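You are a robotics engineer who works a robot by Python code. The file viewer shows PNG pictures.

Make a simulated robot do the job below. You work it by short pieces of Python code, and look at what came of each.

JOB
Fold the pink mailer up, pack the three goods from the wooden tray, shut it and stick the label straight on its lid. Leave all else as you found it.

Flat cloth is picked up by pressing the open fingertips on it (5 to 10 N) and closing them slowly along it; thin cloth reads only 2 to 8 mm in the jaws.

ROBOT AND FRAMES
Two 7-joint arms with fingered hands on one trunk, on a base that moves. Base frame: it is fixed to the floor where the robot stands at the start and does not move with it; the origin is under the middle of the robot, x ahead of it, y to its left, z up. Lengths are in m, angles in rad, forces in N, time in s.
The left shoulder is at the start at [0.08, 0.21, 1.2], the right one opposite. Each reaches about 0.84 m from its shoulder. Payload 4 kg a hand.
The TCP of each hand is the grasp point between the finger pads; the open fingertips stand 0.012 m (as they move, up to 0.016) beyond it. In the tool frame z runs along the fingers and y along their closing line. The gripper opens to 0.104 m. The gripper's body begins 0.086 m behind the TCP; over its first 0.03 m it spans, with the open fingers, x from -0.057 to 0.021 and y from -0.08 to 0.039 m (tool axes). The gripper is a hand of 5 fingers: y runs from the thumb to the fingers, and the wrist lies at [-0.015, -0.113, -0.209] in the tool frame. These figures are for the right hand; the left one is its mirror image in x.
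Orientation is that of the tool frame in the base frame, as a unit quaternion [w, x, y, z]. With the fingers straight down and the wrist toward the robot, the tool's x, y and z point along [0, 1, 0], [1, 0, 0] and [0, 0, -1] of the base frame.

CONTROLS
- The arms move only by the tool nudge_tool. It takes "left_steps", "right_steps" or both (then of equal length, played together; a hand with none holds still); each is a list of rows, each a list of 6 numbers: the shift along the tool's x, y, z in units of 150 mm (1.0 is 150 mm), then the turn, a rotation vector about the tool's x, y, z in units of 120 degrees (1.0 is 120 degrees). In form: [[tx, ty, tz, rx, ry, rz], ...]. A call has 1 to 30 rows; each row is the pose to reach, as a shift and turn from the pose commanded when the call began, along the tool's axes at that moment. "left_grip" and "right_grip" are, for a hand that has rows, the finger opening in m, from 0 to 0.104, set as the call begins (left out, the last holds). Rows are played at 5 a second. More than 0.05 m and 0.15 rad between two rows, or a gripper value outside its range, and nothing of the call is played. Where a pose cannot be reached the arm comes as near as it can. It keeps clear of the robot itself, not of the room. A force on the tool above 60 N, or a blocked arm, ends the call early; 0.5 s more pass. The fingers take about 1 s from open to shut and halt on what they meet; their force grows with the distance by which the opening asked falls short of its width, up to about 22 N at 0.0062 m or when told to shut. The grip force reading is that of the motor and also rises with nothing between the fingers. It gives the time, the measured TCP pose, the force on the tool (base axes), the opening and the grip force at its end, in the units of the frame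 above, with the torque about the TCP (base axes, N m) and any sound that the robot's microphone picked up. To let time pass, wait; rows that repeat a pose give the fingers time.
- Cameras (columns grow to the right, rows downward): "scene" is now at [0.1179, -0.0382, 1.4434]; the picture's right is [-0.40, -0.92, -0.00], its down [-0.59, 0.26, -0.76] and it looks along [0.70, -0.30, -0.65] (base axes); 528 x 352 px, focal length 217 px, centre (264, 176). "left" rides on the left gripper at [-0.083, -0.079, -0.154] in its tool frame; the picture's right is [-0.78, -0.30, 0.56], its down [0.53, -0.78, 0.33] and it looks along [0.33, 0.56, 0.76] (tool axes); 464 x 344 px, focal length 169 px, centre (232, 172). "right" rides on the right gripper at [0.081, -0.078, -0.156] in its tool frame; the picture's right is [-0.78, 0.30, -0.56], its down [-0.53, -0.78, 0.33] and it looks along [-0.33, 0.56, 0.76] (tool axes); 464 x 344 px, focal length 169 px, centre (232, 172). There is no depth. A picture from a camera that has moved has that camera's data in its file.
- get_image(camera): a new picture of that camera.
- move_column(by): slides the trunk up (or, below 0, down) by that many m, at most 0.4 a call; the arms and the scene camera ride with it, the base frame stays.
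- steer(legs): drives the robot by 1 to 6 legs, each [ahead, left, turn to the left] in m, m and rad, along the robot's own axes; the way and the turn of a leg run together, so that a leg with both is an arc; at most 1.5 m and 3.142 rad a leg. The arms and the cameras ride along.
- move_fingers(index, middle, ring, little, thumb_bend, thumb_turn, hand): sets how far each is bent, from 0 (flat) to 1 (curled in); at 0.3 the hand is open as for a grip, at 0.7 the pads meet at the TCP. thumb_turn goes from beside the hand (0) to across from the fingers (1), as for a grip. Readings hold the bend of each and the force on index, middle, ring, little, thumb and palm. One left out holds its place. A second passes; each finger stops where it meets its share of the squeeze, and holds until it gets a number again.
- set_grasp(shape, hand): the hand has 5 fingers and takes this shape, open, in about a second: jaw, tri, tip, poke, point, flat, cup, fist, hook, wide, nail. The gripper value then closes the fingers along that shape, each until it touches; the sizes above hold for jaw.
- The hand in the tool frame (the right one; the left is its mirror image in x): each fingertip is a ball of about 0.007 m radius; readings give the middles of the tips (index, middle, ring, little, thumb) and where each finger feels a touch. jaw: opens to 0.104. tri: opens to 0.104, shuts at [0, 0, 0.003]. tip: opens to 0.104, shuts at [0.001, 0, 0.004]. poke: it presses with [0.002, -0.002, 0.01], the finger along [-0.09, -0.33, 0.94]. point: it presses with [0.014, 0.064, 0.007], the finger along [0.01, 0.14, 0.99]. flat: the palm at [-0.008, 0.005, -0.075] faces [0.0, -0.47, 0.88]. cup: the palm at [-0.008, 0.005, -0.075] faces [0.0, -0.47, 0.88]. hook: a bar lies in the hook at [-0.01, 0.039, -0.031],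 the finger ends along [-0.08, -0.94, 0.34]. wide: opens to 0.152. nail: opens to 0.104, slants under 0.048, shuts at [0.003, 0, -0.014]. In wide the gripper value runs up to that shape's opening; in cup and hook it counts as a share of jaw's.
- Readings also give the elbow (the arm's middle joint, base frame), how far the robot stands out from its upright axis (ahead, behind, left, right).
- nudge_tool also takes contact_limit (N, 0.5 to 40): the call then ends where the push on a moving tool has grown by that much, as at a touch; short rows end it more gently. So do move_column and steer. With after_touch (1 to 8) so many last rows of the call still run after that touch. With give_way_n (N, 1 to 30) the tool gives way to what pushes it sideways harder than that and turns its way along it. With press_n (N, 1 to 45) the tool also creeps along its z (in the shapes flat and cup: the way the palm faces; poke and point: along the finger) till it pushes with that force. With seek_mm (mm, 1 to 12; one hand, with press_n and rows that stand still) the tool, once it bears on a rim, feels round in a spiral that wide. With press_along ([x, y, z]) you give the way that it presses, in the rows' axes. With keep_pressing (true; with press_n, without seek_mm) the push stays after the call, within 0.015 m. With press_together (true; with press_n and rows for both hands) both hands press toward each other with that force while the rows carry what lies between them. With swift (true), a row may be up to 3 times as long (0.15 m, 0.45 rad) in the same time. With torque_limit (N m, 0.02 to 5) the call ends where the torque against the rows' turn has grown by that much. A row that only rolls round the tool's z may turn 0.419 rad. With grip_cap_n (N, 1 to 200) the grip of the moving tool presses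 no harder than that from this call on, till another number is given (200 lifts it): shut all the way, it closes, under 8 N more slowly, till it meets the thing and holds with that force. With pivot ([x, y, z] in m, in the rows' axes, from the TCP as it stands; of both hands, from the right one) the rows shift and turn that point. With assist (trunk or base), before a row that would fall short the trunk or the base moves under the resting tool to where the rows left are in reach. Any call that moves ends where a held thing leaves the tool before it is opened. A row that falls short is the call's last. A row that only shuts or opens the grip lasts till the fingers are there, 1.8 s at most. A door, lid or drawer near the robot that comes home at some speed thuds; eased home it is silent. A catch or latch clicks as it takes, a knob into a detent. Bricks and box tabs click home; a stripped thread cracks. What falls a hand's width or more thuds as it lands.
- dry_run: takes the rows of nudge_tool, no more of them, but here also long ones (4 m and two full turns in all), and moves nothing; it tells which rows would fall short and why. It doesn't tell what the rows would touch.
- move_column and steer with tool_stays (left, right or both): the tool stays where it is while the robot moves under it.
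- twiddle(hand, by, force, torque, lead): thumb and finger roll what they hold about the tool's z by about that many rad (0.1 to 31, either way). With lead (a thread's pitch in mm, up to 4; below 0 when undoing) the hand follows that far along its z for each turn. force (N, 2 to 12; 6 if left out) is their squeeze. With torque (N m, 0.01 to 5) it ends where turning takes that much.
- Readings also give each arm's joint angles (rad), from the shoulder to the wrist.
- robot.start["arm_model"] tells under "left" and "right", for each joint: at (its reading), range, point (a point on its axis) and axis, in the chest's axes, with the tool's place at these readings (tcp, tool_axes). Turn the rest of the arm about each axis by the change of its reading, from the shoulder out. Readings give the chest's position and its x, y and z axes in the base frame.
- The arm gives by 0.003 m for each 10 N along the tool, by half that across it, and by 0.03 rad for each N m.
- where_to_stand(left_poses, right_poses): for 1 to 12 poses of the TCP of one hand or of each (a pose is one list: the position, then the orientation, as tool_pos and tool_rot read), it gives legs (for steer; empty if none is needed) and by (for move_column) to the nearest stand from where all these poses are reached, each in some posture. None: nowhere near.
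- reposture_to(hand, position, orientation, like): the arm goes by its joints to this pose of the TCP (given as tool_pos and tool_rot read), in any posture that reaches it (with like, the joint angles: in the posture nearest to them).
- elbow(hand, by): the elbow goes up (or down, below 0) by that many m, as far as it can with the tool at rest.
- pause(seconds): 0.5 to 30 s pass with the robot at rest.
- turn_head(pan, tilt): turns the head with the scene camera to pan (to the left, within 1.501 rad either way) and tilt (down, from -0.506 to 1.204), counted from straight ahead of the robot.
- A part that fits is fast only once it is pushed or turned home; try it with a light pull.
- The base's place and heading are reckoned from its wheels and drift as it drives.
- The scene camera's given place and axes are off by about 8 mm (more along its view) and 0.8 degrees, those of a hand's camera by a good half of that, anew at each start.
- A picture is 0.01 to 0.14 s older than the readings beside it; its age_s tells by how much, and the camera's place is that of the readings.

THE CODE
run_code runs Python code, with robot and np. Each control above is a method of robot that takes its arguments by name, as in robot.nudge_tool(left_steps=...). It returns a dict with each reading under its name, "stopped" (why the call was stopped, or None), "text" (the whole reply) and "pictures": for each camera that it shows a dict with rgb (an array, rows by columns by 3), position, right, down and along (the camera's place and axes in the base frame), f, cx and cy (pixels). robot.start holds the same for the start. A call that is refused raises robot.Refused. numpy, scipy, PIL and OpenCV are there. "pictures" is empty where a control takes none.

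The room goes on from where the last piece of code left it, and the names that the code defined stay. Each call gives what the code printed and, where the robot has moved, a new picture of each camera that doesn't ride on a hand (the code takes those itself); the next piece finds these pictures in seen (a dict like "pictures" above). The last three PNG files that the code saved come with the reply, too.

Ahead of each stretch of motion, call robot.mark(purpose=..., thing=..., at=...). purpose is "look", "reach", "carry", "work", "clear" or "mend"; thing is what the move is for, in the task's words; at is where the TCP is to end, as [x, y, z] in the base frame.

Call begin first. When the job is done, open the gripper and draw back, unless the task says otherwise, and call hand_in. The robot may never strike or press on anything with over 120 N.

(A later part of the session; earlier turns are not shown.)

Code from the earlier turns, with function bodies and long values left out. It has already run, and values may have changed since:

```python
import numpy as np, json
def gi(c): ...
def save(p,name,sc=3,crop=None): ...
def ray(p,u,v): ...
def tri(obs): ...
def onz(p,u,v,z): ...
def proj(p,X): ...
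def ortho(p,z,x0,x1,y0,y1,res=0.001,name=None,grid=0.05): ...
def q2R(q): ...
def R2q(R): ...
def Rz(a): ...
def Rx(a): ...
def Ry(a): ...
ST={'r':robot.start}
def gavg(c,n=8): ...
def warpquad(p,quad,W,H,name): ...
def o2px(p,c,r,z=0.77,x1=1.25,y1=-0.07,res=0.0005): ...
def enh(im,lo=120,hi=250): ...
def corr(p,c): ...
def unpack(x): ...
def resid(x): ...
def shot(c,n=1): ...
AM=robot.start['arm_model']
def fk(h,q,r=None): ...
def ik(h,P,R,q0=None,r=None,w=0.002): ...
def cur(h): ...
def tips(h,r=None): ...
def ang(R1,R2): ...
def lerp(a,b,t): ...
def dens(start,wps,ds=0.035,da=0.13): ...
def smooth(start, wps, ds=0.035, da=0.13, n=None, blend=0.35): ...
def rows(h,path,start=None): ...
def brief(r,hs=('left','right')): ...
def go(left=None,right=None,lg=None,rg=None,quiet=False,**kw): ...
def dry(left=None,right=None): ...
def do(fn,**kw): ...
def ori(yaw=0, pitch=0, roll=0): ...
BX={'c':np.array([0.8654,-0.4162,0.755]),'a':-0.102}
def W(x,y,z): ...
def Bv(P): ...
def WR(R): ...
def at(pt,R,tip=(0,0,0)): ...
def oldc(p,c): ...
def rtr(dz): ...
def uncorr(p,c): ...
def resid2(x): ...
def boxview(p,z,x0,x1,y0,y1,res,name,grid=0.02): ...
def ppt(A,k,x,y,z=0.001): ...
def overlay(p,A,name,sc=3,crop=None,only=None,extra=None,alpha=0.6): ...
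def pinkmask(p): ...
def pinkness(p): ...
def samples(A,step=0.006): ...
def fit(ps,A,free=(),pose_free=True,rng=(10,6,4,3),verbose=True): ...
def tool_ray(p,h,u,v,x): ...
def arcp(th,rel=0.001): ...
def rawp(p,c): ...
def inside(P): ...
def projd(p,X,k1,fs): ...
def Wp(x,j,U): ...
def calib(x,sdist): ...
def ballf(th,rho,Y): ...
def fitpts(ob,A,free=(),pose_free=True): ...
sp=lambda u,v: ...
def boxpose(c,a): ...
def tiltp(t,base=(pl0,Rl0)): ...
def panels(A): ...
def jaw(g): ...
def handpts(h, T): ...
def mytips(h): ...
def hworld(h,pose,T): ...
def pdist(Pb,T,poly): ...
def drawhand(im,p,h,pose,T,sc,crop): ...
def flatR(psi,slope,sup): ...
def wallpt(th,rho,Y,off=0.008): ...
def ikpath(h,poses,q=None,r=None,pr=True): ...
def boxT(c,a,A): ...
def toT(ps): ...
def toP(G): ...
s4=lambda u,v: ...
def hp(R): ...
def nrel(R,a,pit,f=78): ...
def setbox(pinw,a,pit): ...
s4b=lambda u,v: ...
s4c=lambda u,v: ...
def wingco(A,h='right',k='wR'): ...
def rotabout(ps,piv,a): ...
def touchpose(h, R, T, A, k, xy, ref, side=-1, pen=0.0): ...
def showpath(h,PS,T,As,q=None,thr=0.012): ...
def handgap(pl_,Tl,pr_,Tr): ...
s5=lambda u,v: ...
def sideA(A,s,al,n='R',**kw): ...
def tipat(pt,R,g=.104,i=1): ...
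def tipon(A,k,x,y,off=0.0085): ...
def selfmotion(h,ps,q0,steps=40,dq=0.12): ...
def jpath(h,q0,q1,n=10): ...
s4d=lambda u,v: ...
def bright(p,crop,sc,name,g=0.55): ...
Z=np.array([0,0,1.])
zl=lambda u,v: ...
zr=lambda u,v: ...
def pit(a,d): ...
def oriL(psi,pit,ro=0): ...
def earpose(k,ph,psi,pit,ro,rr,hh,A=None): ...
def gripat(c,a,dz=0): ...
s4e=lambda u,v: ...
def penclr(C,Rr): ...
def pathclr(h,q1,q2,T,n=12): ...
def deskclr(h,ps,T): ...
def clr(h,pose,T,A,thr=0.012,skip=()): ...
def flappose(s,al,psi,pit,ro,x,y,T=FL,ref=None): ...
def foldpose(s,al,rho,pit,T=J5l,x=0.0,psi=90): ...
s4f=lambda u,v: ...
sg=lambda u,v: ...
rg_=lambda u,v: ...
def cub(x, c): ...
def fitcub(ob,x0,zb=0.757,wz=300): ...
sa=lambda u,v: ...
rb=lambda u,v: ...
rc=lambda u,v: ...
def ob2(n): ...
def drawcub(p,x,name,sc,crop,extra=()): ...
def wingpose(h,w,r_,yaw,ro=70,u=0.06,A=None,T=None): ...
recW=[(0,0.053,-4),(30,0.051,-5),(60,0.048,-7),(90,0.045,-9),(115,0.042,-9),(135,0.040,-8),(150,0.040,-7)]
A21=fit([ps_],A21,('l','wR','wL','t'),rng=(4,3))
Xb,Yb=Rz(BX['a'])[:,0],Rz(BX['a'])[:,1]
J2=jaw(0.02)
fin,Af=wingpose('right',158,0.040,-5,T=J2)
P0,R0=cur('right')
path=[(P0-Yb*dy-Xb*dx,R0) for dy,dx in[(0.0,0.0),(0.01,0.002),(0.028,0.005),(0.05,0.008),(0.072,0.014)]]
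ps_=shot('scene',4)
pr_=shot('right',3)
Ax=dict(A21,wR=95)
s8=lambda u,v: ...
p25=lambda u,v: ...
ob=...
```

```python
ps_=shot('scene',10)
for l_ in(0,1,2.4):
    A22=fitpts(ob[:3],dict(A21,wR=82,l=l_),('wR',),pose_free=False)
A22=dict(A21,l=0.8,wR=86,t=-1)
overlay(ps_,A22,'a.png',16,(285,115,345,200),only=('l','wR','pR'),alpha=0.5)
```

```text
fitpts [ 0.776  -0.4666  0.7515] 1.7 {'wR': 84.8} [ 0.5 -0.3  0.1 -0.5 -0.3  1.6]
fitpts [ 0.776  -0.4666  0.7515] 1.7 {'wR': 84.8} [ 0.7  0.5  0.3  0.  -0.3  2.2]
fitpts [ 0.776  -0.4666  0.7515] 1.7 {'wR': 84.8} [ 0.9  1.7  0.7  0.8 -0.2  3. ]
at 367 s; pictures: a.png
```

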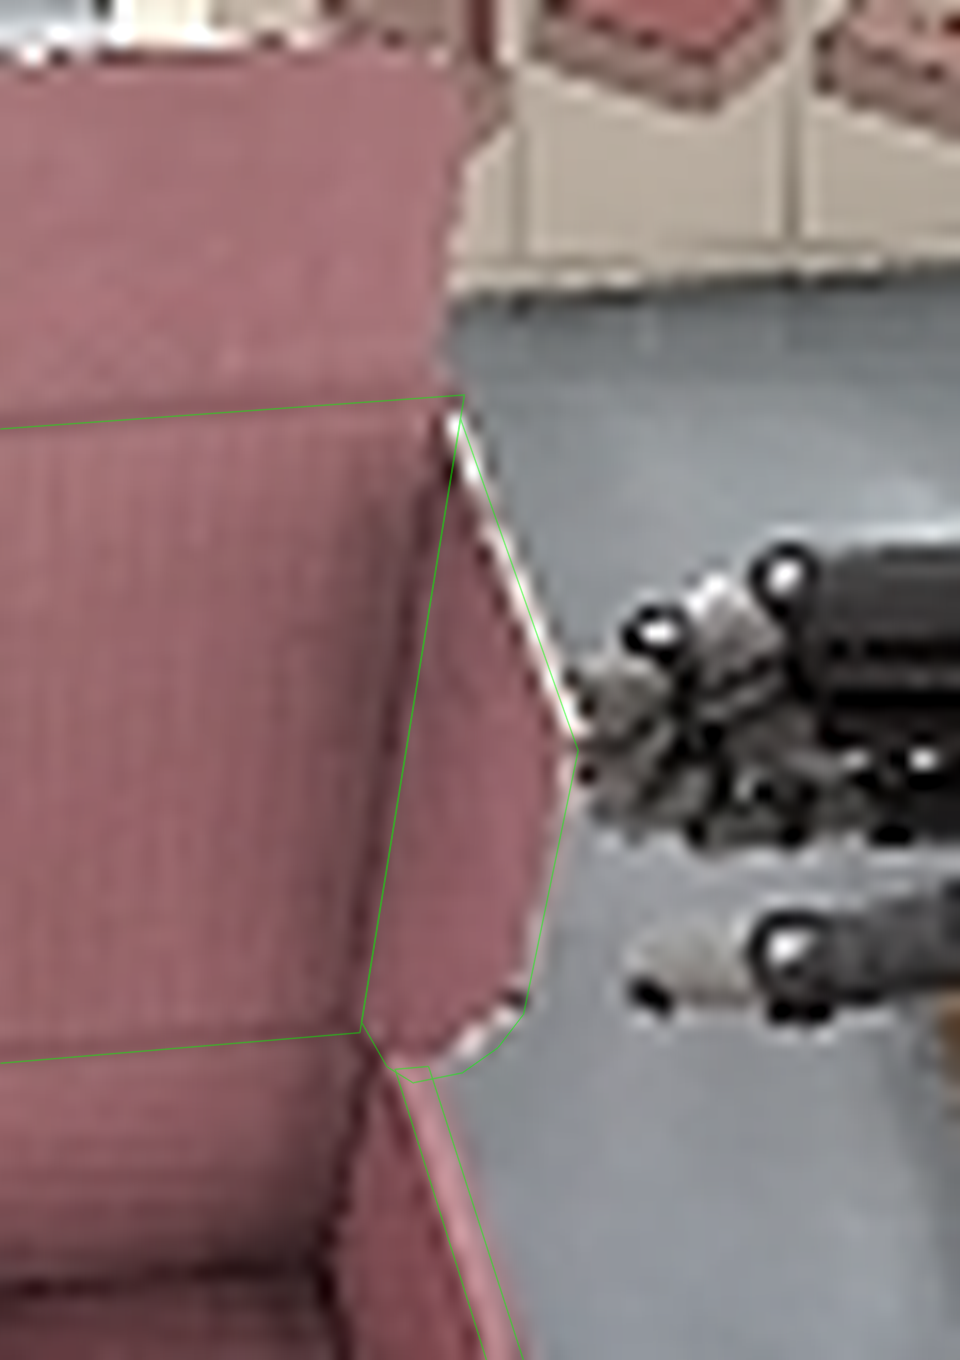

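```python
A21.update(l=0.8,wR=85,t=-1,wL=0)
J5=jaw(0.056);WL_=[wingpose('left',*row) for row in recW];w0=WL_[0][0]
PL,RL=cur('left')
rel=[(PL+Z*0.015,RL),(PL+Z*0.045,RL),(PL+Z*0.082+Yb*0.008,RL)]
wps=[at((-0.06,0.11,0.13),oriL(4,-4,15)),at((-0.01,0.2,0.135),oriL(-5,0,45)),(w0[0]-Xb*0.047+Yb*0.05,WR(oriL(-7,0,65))),(w0[0]+Xb*0.012+Yb*0.04,WR(oriL(-7,0,70))),(w0[0]+Xb*0.014,w0[1])]
Lpath=rel+smooth(rel[-1],wps,ds=0.04,da=0.14,blend=0.2)
J48=jaw(0.048);Rr_=ori(8,-9,3);tg=at((-0.055,0.04,0.0085),Rr_,J48[1])
Rw=smooth(cur('right'),[at((-0.02,-0.165,0.14),ori(-2,-2,48)),at((-0.075,-0.04,0.13),ori(5,-7,14)),(tg[0]+Z*0.085,tg[1]),(tg[0]+Z*0.012,tg[1])],ds=0.04,da=0.14,blend=0.2)+[tg,(tg[0]-Z*0.005,tg[1]),(tg[0]-Z*0.009,tg[1])]
Rpath=[cur('right')]*max(0,len(Lpath)-len(Rw))+Rw;print(len(Lpath),len(Rw))
q=None;ql=None
for i in range(max(len(Lpath),len(Rpath))):
    a=Lpath[min(i,len(Lpath)-1)];b=Rpath[min(i,len(Rpath)-1)]
    q,e,J=ik('right',*b,q);ql,el,JL_=ik('left',*a,ql);print(np.round(Bv(a[0]),3),round(el,4),clr('left',a,J5,A21,0.01),'|',round(e,4),clr('right',b,J48,A21,0.012),handgap(a,J5,b,J48)[2],round(penclr(*hworld('left',a,J5)[:2]),3))
print(np.round(ql,2),np.round(q,2));r_=dry(Lpath,Rpath)
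```

```text
15 15
[-0.081  0.035  0.033] 0.0 {} | 0.0 {} 177 0.379
[-0.081  0.035  0.063] 0.0 {} | 0.0 {} 169 0.379
[-0.081  0.043  0.1  ] 0.0 {} | 0.0 {} 167 0.371
[-0.071  0.075  0.114] 0.0 {} | 0.0 {} 165 0.33
[-0.061  0.105  0.127] 0.0 {} | 0.0 {} 160 0.284
[-0.05   0.128  0.131] 0.0 {} | 0.0 {} 153 0.243
[-0.038  0.149  0.132] 0.0 {} | 0.0 {} 146 0.205
[-0.026  0.17   0.133] 0.0 {} | 0.0 {} 140 0.17
[-0.014  0.191  0.134] 0.0 {} | 0.0 {} 135 0.137
[0.012 0.204 0.135] 0.0 {} | 0.0 {} 133 0.104
[0.049 0.212 0.136] 0.0 {} | 0.0 {} 143 0.071
[0.085 0.218 0.136] 0.0 {} | 0.0 {'base': ('m8', 11)} 172 0.043
[0.122 0.215 0.136] 0.0 {} | 0.0 {'base': ('m8', -1), 'f': ('i0', 8), 'desk': ('m8', 2)} 194 0.031
[0.149 0.201 0.136] 0.0 {} | 0.0 {'base': ('m8', -6), 'f': ('i0', 5), 'desk': ('m8', -3)} 204 0.037
[0.153 0.17  0.136] 0.0 {'wL': ('t6', 0)} | 0.0 {'base': ('i8', -8), 'f': ('palm', 4), 'desk': ('m8', -7)} 192 0.063
[-0.05  0.57  0.5   1.18  0.95 -1.19  0.04] [ 0.51  0.55 -1.4   1.76  0.26 -1.44  0.77]
DRY every row is in reach
left fingertips at the last pose, as now bent (base frame): [[0.954, -0.293, 0.878], [0.954, -0.287, 0.862], [0.952, -0.278, 0.849], [0.953, -0.261, 0.838], [0.894, -0.296, 0.874]]
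right fingertips at the last pose, as now bent (base frame): [[0.717, -0.409, 0.751], [0.72, -0.426, 0.751], [0.723, -0.443, 0.753], [0.73, -0.456, 0.763], [0.657, -0.426, 0.761]]
at 367 s; pictures: scene
```

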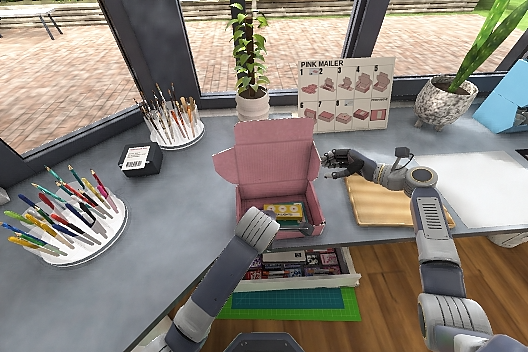

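```python
Lp2=[(p[0]+Z*0.009+Xb*(0.003 if i>=13 else 0),p[1]) for i,p in enumerate(Lpath)]
robot.mark(purpose='reach',thing='left wing of the lid',at=[float(v) for v in w0[0]])
r=go(left=Lp2,right=Rpath,lg=0.056)
print(np.round(Bv(tips('left')),4));print(np.round(Bv(tips('right')),4))
ps_=shot('scene',4);pl_=shot('left',3)
overlay(ps_,A21,'a.png',4,(130,80,430,320));overlay(pl_,A21,'b.png',2.5,only=('l','wL','b'))
```

```text
t 370.1 stopped: None
  left pos [0.9273, -0.2893, 0.8853] F [0.0, 0.5, 0.5] T [0.03, -0.01, -0.01] gap 0.0569 ff [0.0, 0.1, 0.1, 0.1, 0.0, 0.0] q [-0.047, 0.585, 0.518, 1.175, 0.927, -1.211, 0.052]
  right pos [0.6902, -0.4192, 0.7679] F [-0.6, -1.3, 16.1] T [0.06, -0.42, -0.07] gap 0.0462 ff [10.2, 5.9, 0.0, 0.0, 0.0, 0.0] q [0.504, 0.56, -1.407, 1.784, 0.251, -1.442, 0.796]
  > right_touch: [[0.0036, 0.0307, 0.011], [-0.0155, 0.0266, 0.0109], -, -, -]
  > left joints allow a turn about the tool's z of: [1.222, -2.094]
  > right joints allow a turn about the tool's z of: [1.047, -3.491]
[[0.1915 0.17   0.137 ]
 [0.1922 0.175  0.121 ]
 [0.1898 0.1841 0.1073]
 [0.1906 0.2021 0.0965]
 [0.121  0.1675 0.1329]]
[[-0.0573  0.06    0.0088]
 [-0.0555  0.0427  0.009 ]
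 [-0.0502  0.0265  0.0105]
 [-0.0436  0.0124  0.0212]
 [-0.1155  0.0454  0.0178]]
at 370 s; pictures: scene, a.png, b.png
```

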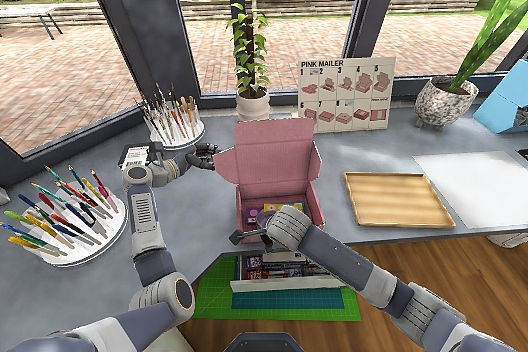

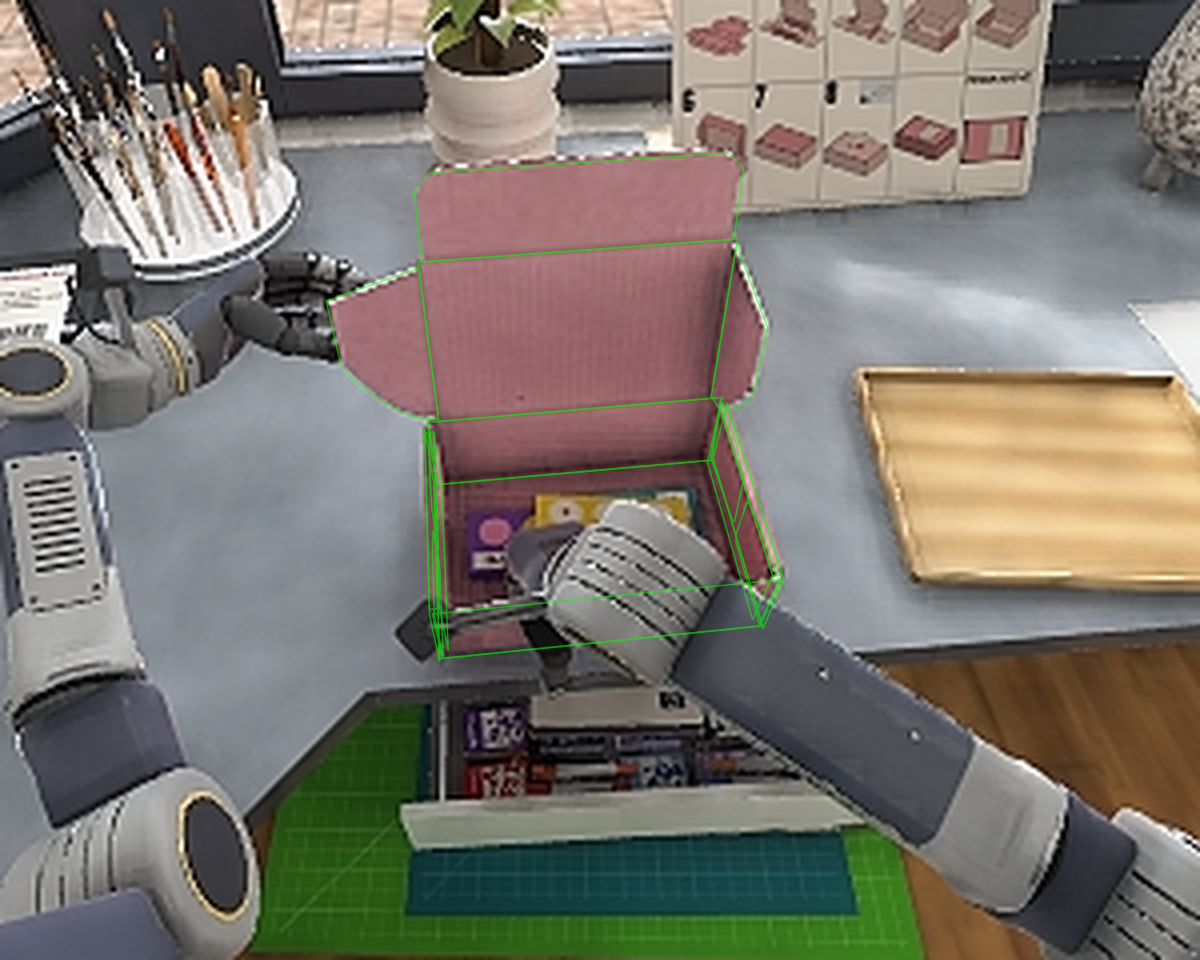

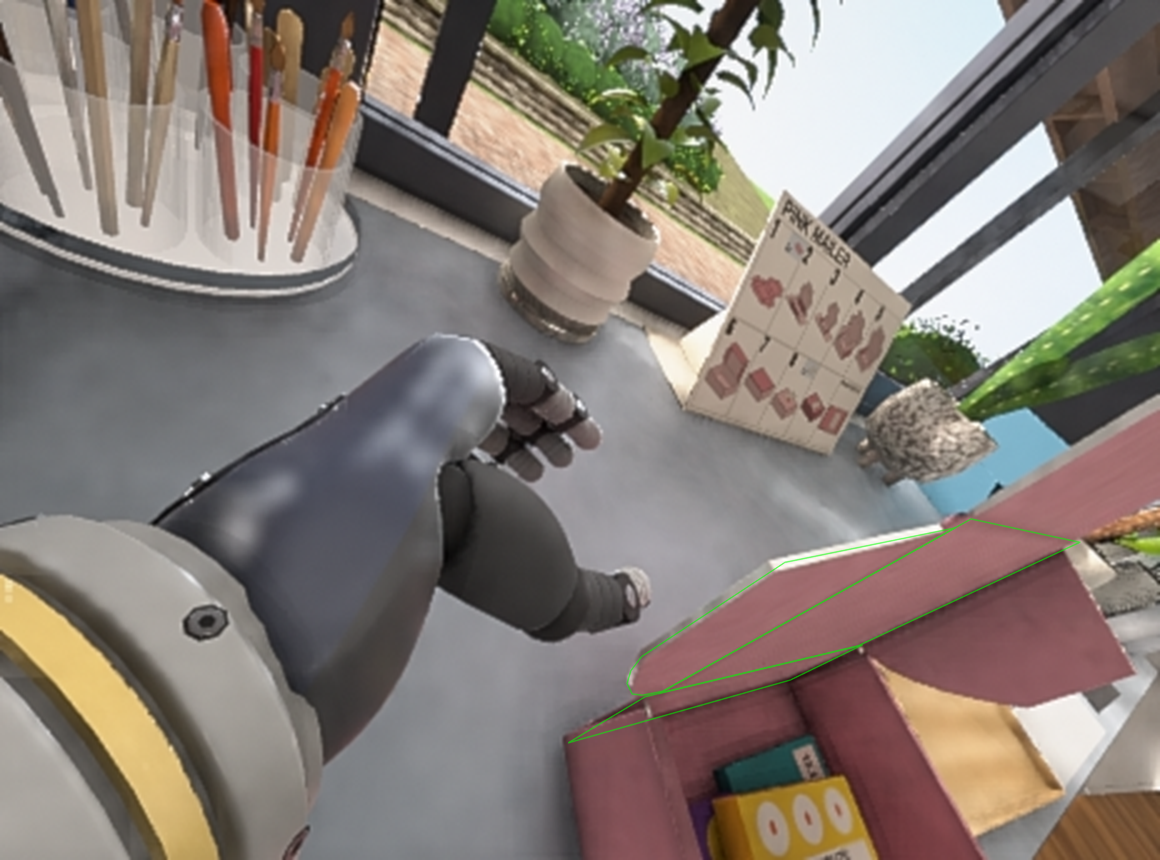

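```python
import inspect
ps=gi('scene');pl=gi('left');pr=gi('right')
save(ps,'s.png',4,(160,80,460,320));save(pl,'l.png',2);save(pr,'r.png',2)
print(wingco(A21,'left','wL'))
print(ST['r']['text'][:1500])
```

```text
[[ 0.2264  0.17   -0.0951]
 [ 0.2106  0.175  -0.0975]
 [ 0.1967  0.1841 -0.0966]
 [ 0.186   0.2021 -0.0985]
 [ 0.2147  0.1675 -0.0254]]
clock: 370.1
left_tool_pos: [0.9273, -0.2893, 0.8853]
left_tool_rot: [0.419, 0.543, 0.614, -0.391]
left_ft_force: [0.0, 0.5, 0.5]
left_wrist_torque: [0.03, -0.01, -0.01]
left_finger_gap: 0.0569
left_finger_force: 0.1
left_shape: jaw
left_bend: [0.49, 0.48, 0.49, 0.49, 0.47, 1.0]
left_finger forces: [0.0, 0.1, 0.1, 0.1, 0.0, 0.0]
left_fingertips: [[-0.0057, 0.0346, 0.0036], [0.011, 0.0361, 0.0045], [0.0271, 0.0347, 0.0005], [0.0433, 0.0371, -0.0126], [0.0008, -0.0358, 0.003]]
left_joint angles: [-0.047, 0.585, 0.518, 1.175, 0.927, -1.211, 0.052]
left_elbow: [0.5194, -0.2073, 0.889]
right_tool_pos: [0.6902, -0.4192, 0.7679]
right_tool_rot: [-0.067, 0.644, 0.761, -0.035]
right_ft_force: [-0.6, -1.3, 16.1]
right_wrist_torque: [0.06, -0.42, -0.07]
right_finger_gap: 0.0462
right_finger_force: 0.1
right_shape: jaw
right_bend: [0.54, 0.54, 0.52, 0.52, 0.51, 1.0]
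right_finger forces: [10.2, 5.9, 0.0, 0.0, 0.0, 0.0]
right_fingertips: [[0.006, 0.029, 0.0039], [-0.0114, 0.0283, 0.0028], [-0.028, 0.0311, 0.0], [-0.0422, 0.0341, -0.0121], [-0.0003, -0.0314, 0.003]]
right_touch: [[0.0036, 0.0307, 0.011], [-0.0155, 0.0266, 0.0109], -, -, -]
right_joint angles: [0.504, 0.56, -1.407, 1.784, 0.251, -1.442, 0.796]
right_elbow: [0.4565, -0.7005, 0.8931]
left joints allow a turn about the tool's z of: [1.222, -2.094]
right joints allow a turn about the tool's z of: [1.047, -3.491]
trunk travel left (down, up): [-0.526, 0.314]
robot x, y, heading: [0.2718, -0.3834, -0.077]
stands out: [0.705, 0.27,
at 370 s; pictures: s.png, l.png, r.png
```

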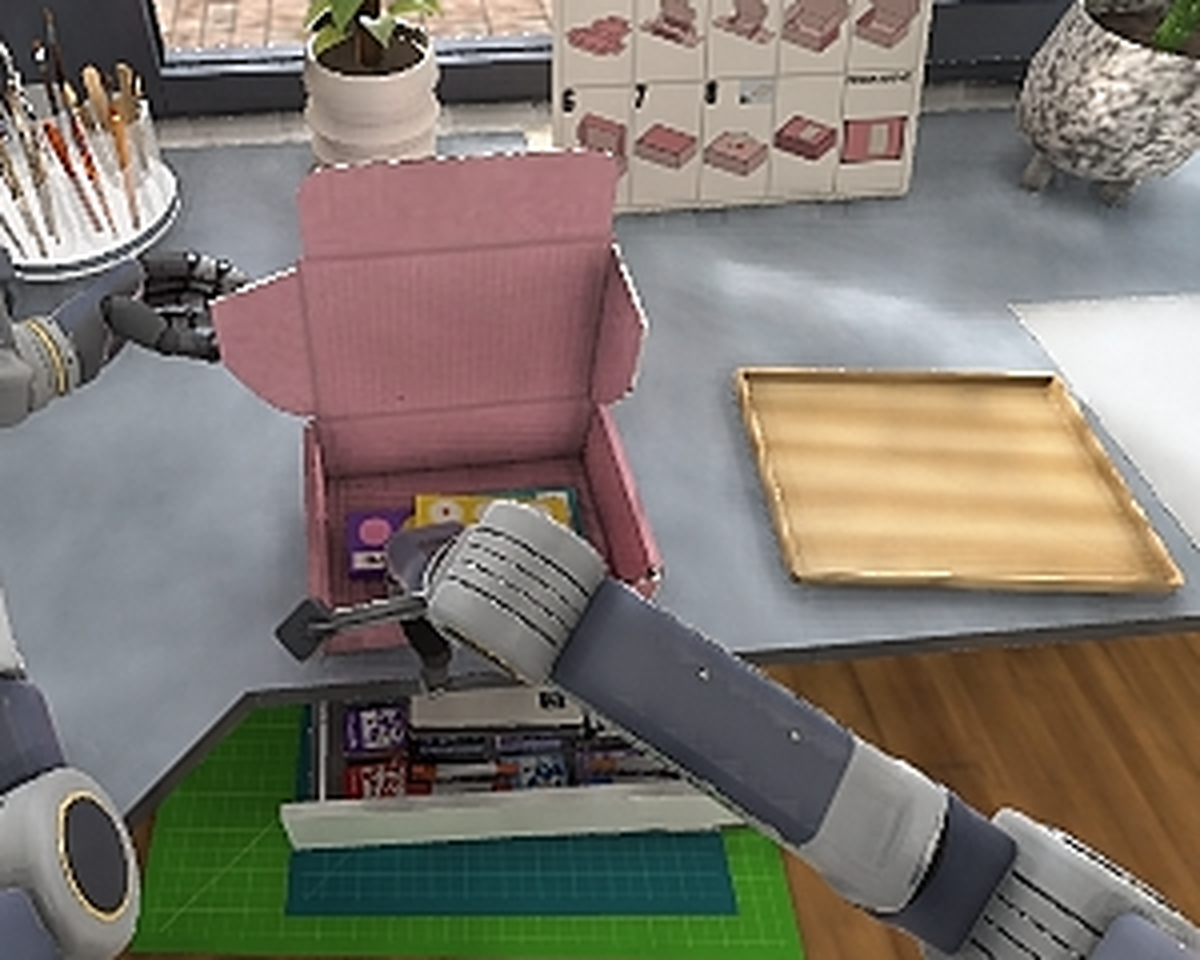

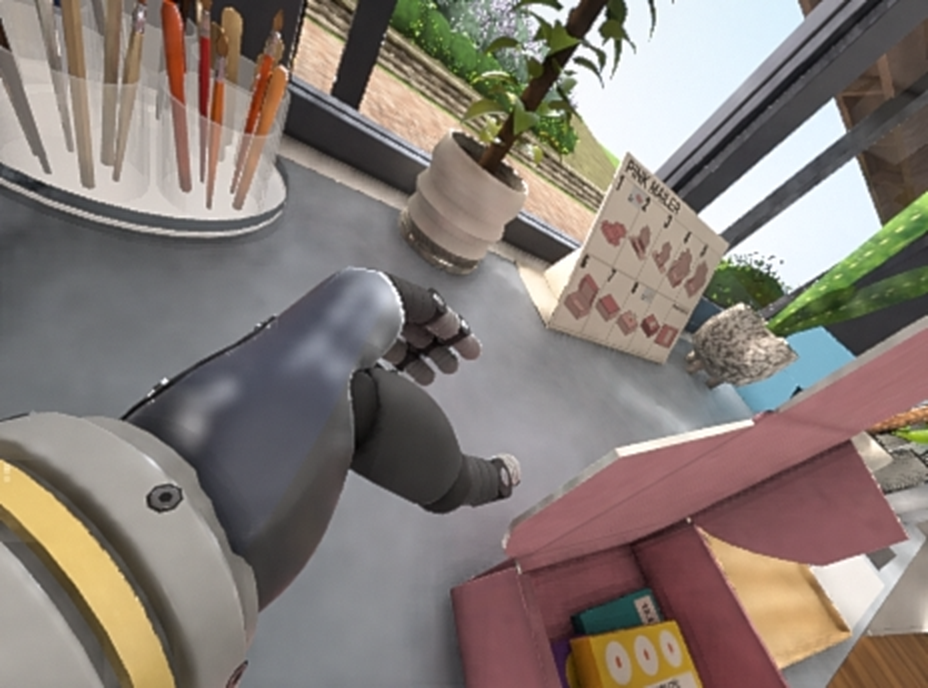

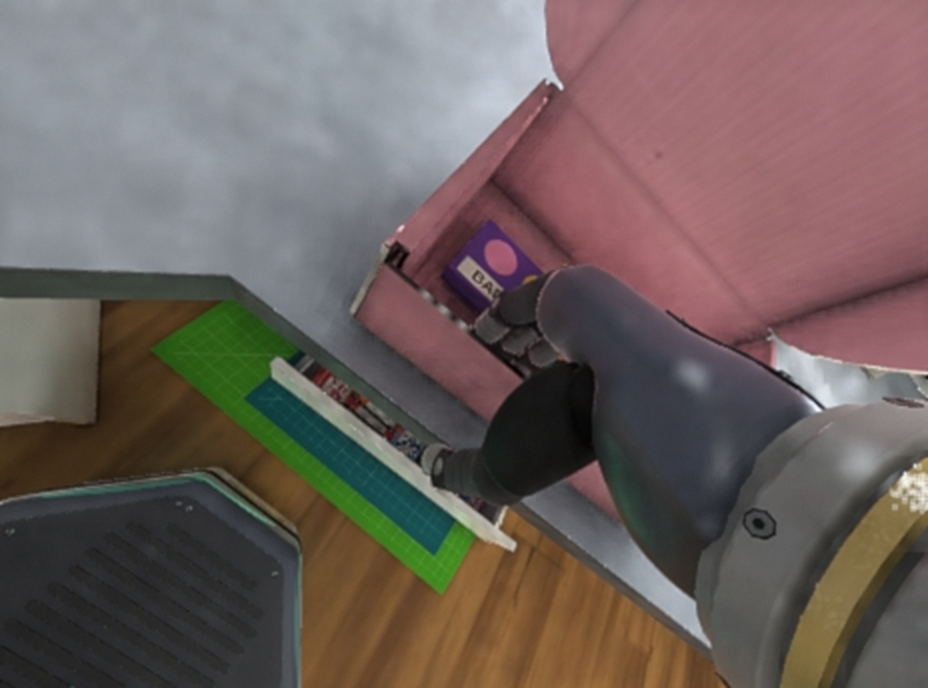

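```python
path=dens(cur('left'),[w[0] for w in WL_[:5]],ds=0.016)
print(len(path)); dry(path,None)
robot.mark(purpose='work',thing='left wing of the mailer lid',at=[float(v) for v in path[-1][0]])
r=go(left=path)
print(r['stopped'])
A=dict(A21);A['wL']=115
print(wingco(A,'left','wL'))
ps=gi('scene');pl=gi('left')
overlay(ps,A,'s.png',4,(160,80,460,320),only=('l','t','wL','wR'));save(pl,'l.png',2)
```

```text
10
DRY every row is in reach
left fingertips at the last pose, as now bent (base frame): [[0.896, -0.353, 0.895], [0.896, -0.347, 0.879], [0.893, -0.338, 0.866], [0.892, -0.321, 0.855], [0.826, -0.363, 0.89]]
t 372.6 stopped: None
  left pos [0.8623, -0.3514, 0.8923] F [5.9, 3.4, 2.6] T [-0.03, 0.13, -0.19] gap 0.059 ff [0.0, 0.0, 0.0, 0.0, 6.0, 0.1] q [-0.295, 0.29, 0.485, 1.557, 0.913, -0.981, 0.288]
  right pos [0.6871, -0.4197, 0.7691] F [-6.0, -2.3, 20.0] T [-0.08, -0.51, -0.11] gap 0.0474 ff [8.2, 12.3, 0.0, 0.0, 0.1, 0.0] q [0.504, 0.56, -1.408, 1.787, 0.248, -1.449, 0.798]
  > left_touch: [-, -, -, -, [0.0024, -0.0509, -0.0147]]
  > right_touch: [[0.0045, 0.034, 0.0122], [-0.015, 0.0294, 0.0103], -, -, -]
  > left joints allow a turn about the tool's z of: [2.269, -3.142]
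None
[[ 0.2273  0.0865  0.0133]
 [ 0.2114  0.082   0.0098]
 [ 0.1974  0.0793  0.0013]
 [ 0.1867  0.0707 -0.0146]
 [ 0.2153  0.1553 -0.0086]]
at 373 s; pictures: scene, s.png, l.png
```

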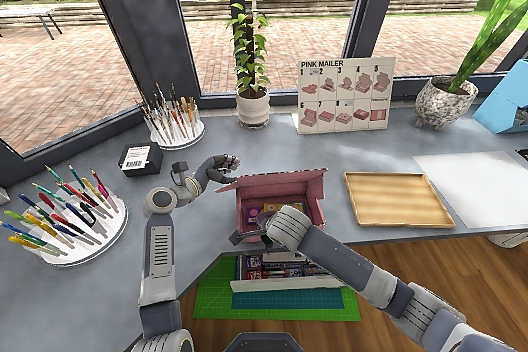

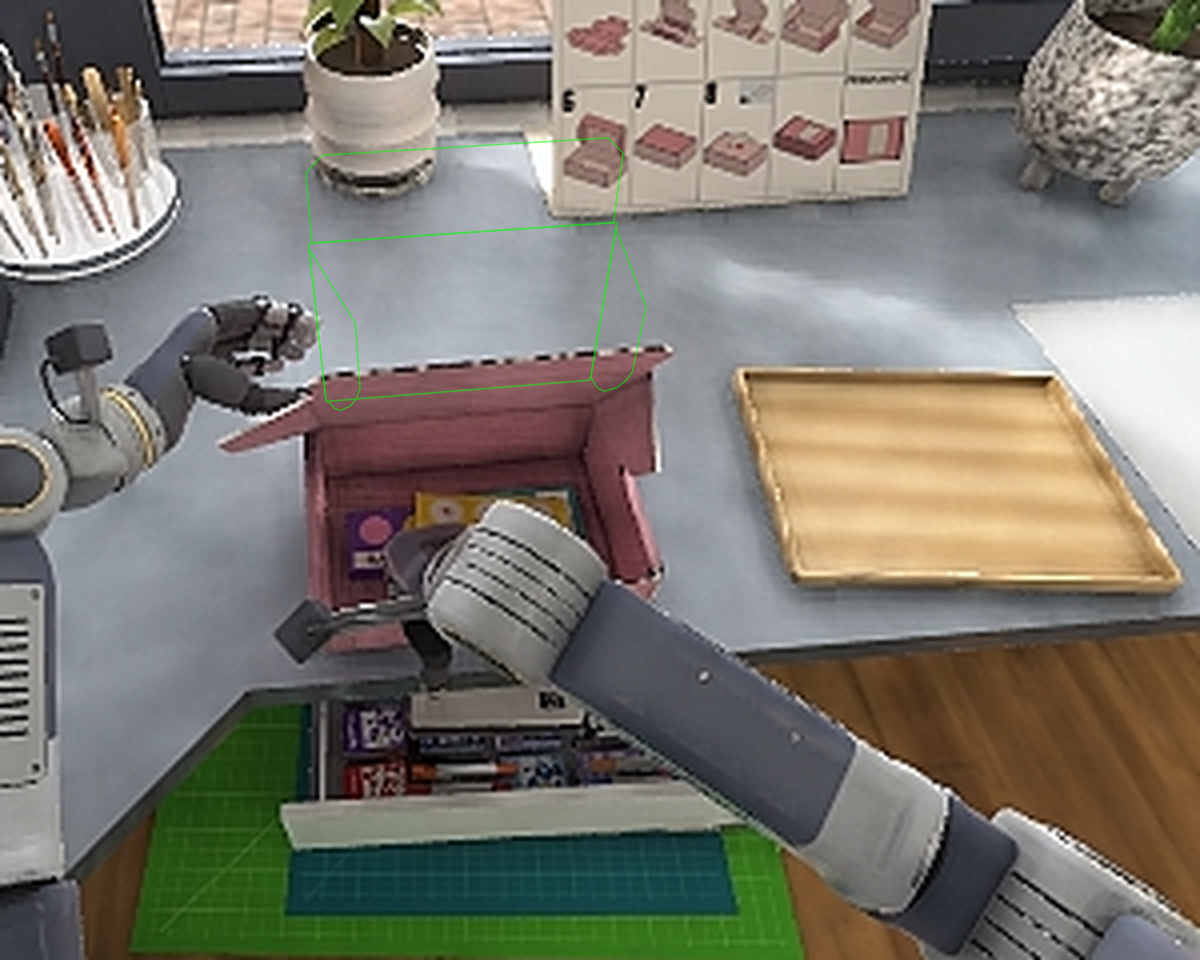

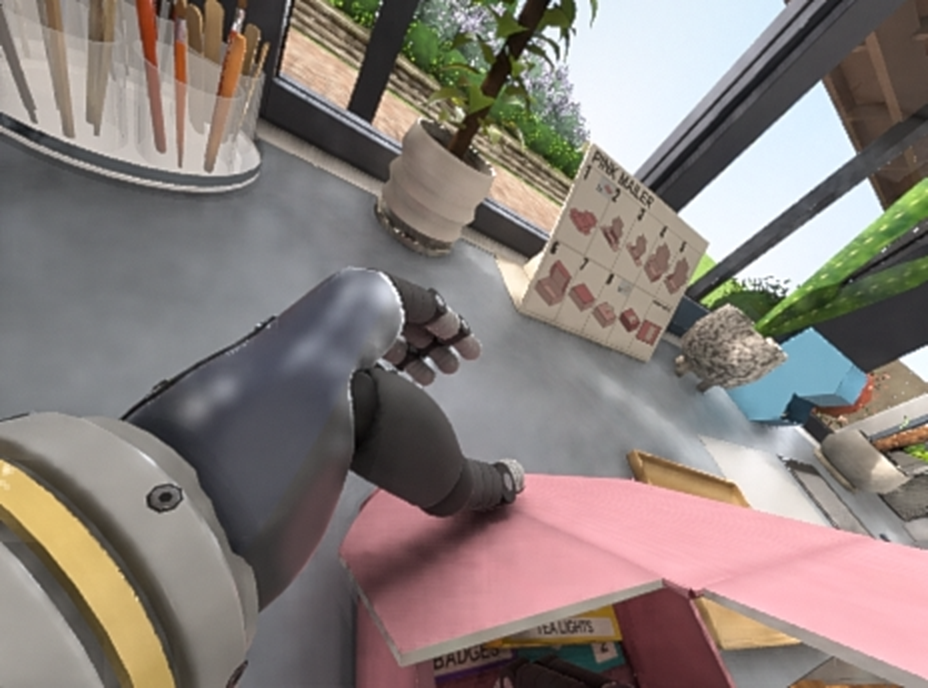

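```python
ps=shot('scene',3);pl=shot('left',3);pr=shot('right',3)
A=dict(A21);A.update(l=35,wL=15,wR=85,b=88)
BX0=dict(c=BX['c'].copy(),a=BX['a'])
A22=fit([ps,pl,pr],A,free=('l','wL','wR','t','b'),pose_free=False,rng=(20,12,8,5,3))
overlay(ps,A22,'s.png',4,(160,80,460,320),only=('l','t','wL','wR','b'));overlay(pl,A22,'l.png',2);overlay(pr,A22,'r.png',2)
```

```text
fit [ 0.776  -0.4666  0.7515] 1.7 {'l': 36.9, 'wL': 15.9, 'wR': 87.8, 't': -2.6, 'b': 86.6} n [287, 190, 59] med 0.58
at 373 s; pictures: s.png, l.png, r.png
```

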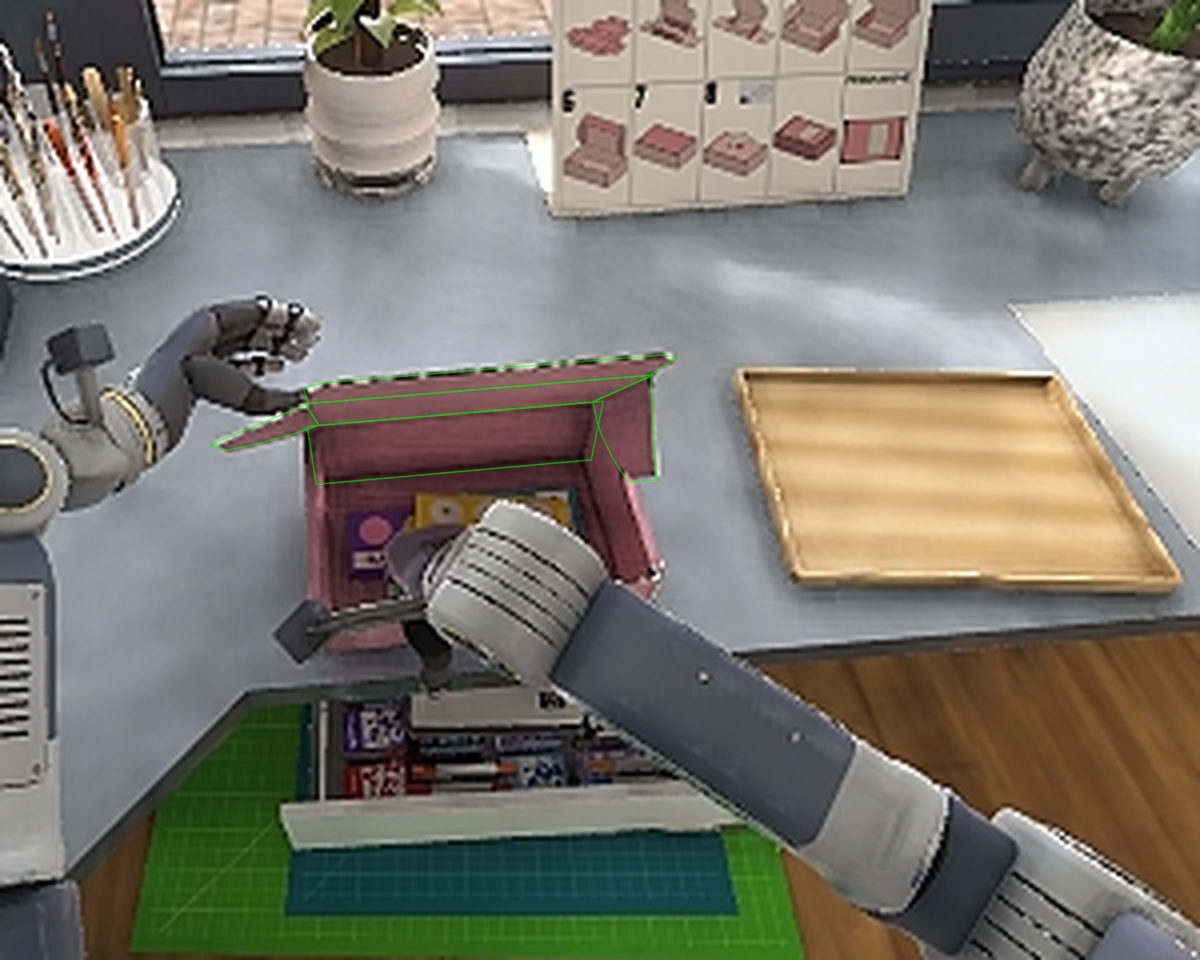

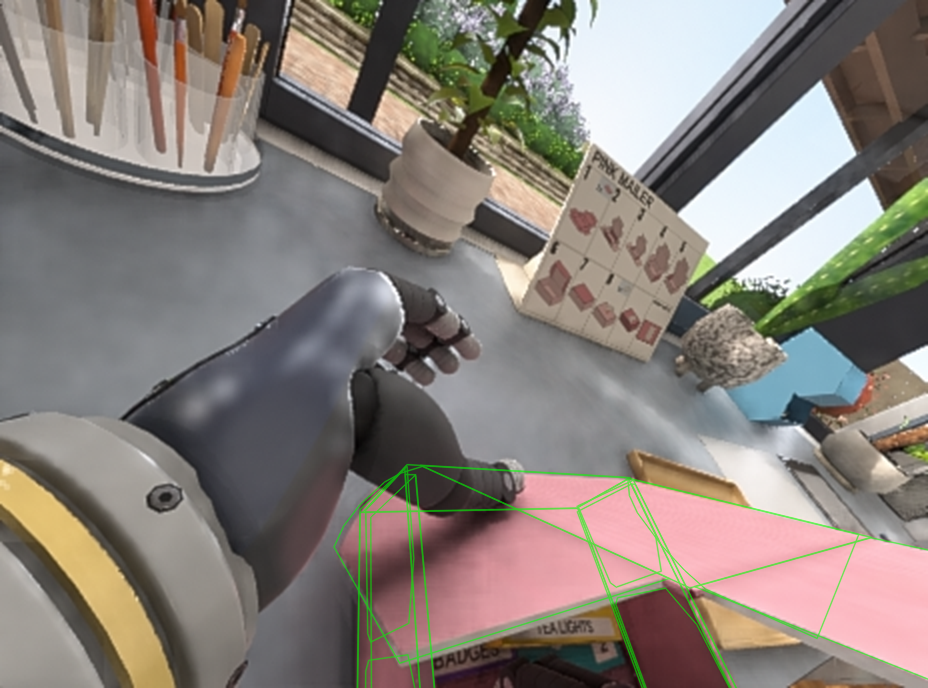

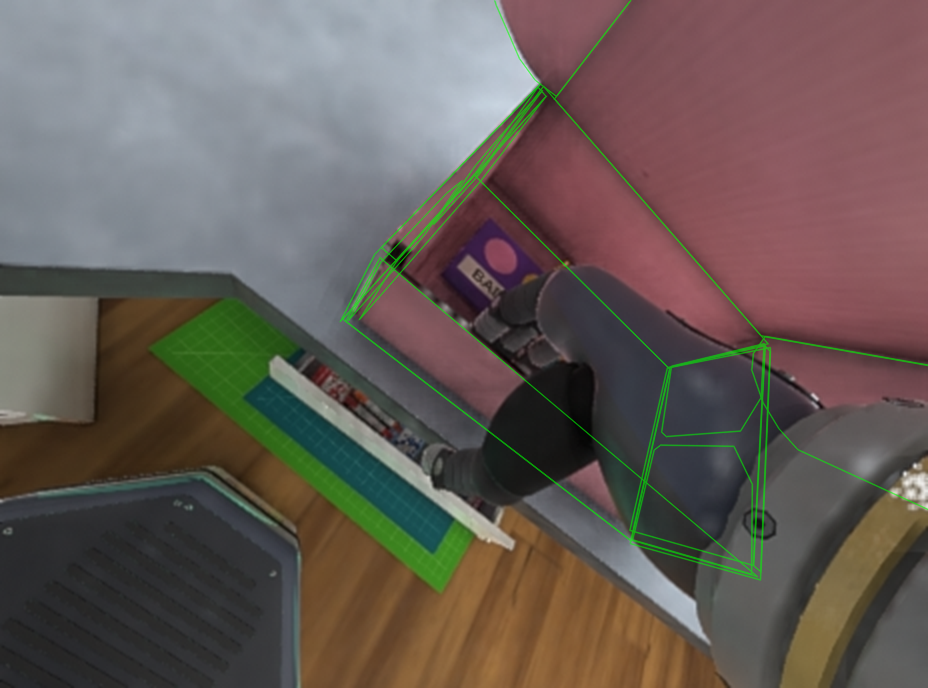

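```python
bright(pr,(220,0,330,100),9,'r.png',1.0)
bright(pl,(150,215,290,344),7,'l.png',1.0)
bright(ps,(205,160,340,235),8,'s.png',1.0)
P=panels(A22)
print(P['wL'][1]); print(P['wR'][1]); print(P['t'][1])
for k in ('sL','pL','iL','ebL','b','l'):
    T,poly=P[k];print(k,np.round([(T@np.array([x,y,0.001,1]))[:3] for x,y in poly],4).tolist())
T,poly=P['wL'];print(np.round([(T@np.array([x,y,0.001,1]))[:3] for x,y in poly],4).tolist())
print(clr('right',cur('right'),mytips('right'),A22,0.04))
print(clr('left',cur('left'),mytips('left'),A22,0.02))
print(wingco(A22,'left','wL'))
tl=cur('left')[0]+cur('left')[1]@np.array([0.0024,-0.0509,-0.0147]);T=P['wL'][0];print((Bv(tl)-T[:3,3])@T[:3,:3])
```

```text
[(0.158, 0.1125), (0.16, 0.128), (0.168, 0.141), (0.19, 0.161), (0.208, 0.173), (0.223, 0.18), (0.284, 0.18), (0.306, 0.1125)]
[(0.158, -0.1125), (0.16, -0.128), (0.168, -0.141), (0.19, -0.161), (0.208, -0.173), (0.223, -0.18), (0.284, -0.18), (0.306, -0.1125)]
[(0.311, -0.11), (0.366, -0.109), (0.378, -0.097), (0.378, 0.097), (0.366, 0.109), (0.311, 0.11)]
sL [[-0.081, 0.124, 0.001], [-0.081, 0.124, 0.0775], [0.081, 0.124, 0.0775], [0.081, 0.124, 0.001]]
pL [[-0.077, 0.124, 0.0775], [-0.077, 0.117, 0.0775], [0.077, 0.117, 0.0775], [0.077, 0.124, 0.0775]]
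iL [[-0.077, 0.117, 0.0775], [-0.0745, 0.117, 0.004], [0.0745, 0.117, 0.004], [0.077, 0.117, 0.0775]]
ebL [[0.0792, 0.121, 0.0045], [0.0083, 0.121, 0.0087], [0.0041, 0.121, 0.0135], [0.0071, 0.121, 0.0644], [0.0333, 0.121, 0.0748], [0.0834, 0.121, 0.0749]]
b [[0.079, -0.122, 0.001], [0.0835, -0.122, 0.0769], [0.0835, 0.122, 0.0769], [0.079, 0.122, 0.001]]
l [[0.0835, -0.1125, 0.0769], [-0.0026, -0.1125, 0.207], [-0.0026, 0.1125, 0.207], [0.0835, 0.1125, 0.0769]]
[[0.0819, 0.1125, 0.0794], [0.0772, 0.1274, 0.0787], [0.0698, 0.1399, 0.0834], [0.0531, 0.1591, 0.0987], [0.0404, 0.1707, 0.1119], [0.0306, 0.1774, 0.1234], [-0.0031, 0.1774, 0.1742], [0.0002, 0.1125, 0.2028]]
{'base': ('m8', -1), 'f': ('i0', 6), 'desk': ('m8', 2)}
{'l': ('t7', -5), 'wL': ('t6', -6)}
[[ 0.1892  0.0926 -0.0682]
 [ 0.1754  0.0997 -0.0618]
 [ 0.1654  0.111  -0.0548]
 [ 0.1565  0.1299 -0.0539]
 [ 0.2258  0.1009 -0.0054]]
[0.2359 0.1199 0.001 ]
at 373 s; pictures: r.png, l.png, s.png
```

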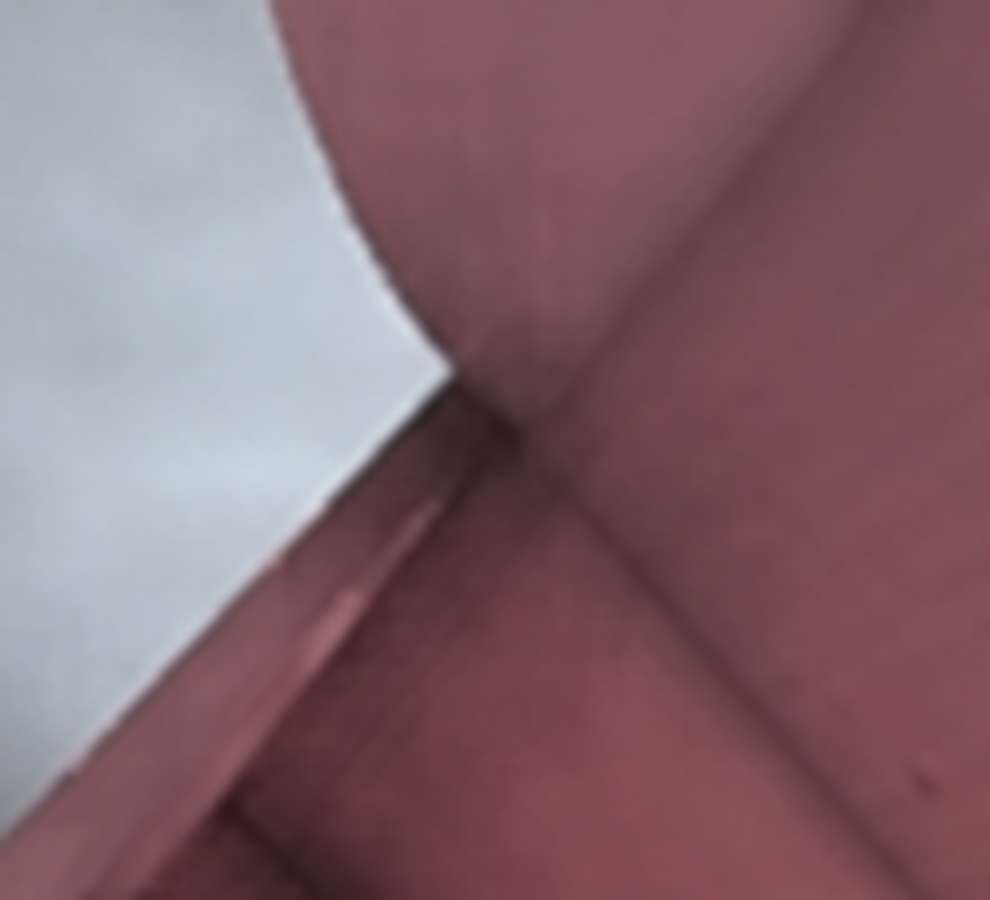

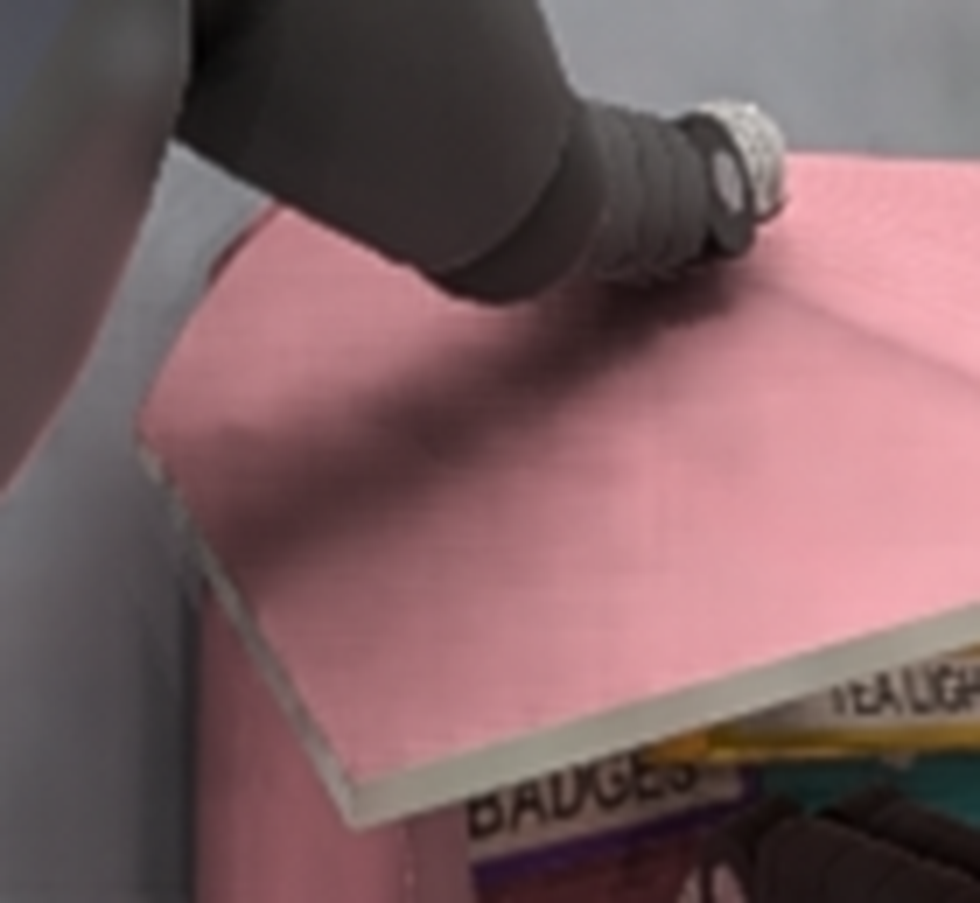

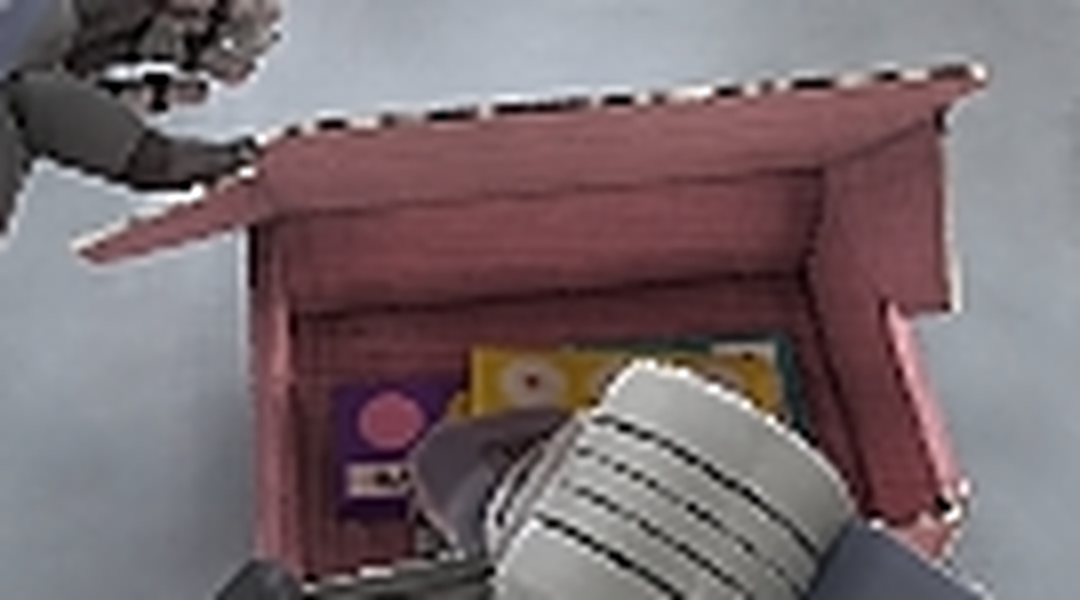

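```python
print(np.round(AM['right']['range'],2).tolist()); print(np.round(AM['left']['range'],2).tolist())
import copy
def rz(dz):
    r=dict(ST['r']);k=[k for k in r if 'chest' in k]
    return r,k
print(rz(0)[1],[ST['r'][k] for k in rz(0)[1]])
```

```text
[[-1.87, 1.87], [-1.15, 2.16], [-2.57, 2.57], [0.03, 2.57], [-2.86, 2.86], [-2.01, 2.01], [-3.0, 3.0]]
[[-1.87, 1.87], [-1.15, 2.16], [-2.57, 2.57], [0.03, 2.57], [-2.86, 2.86], [-2.01, 2.01], [-3.0, 3.0]]
['chest position', 'chest axes'] [[0.275, -0.3827, 1.1507], [[0.997, -0.0776, -0.0002], [0.0776, 0.997, -0.0001], [0.0003, 0.0001, 1.0]]]
at 373 s; pictures: none, as the robot has not moved
```

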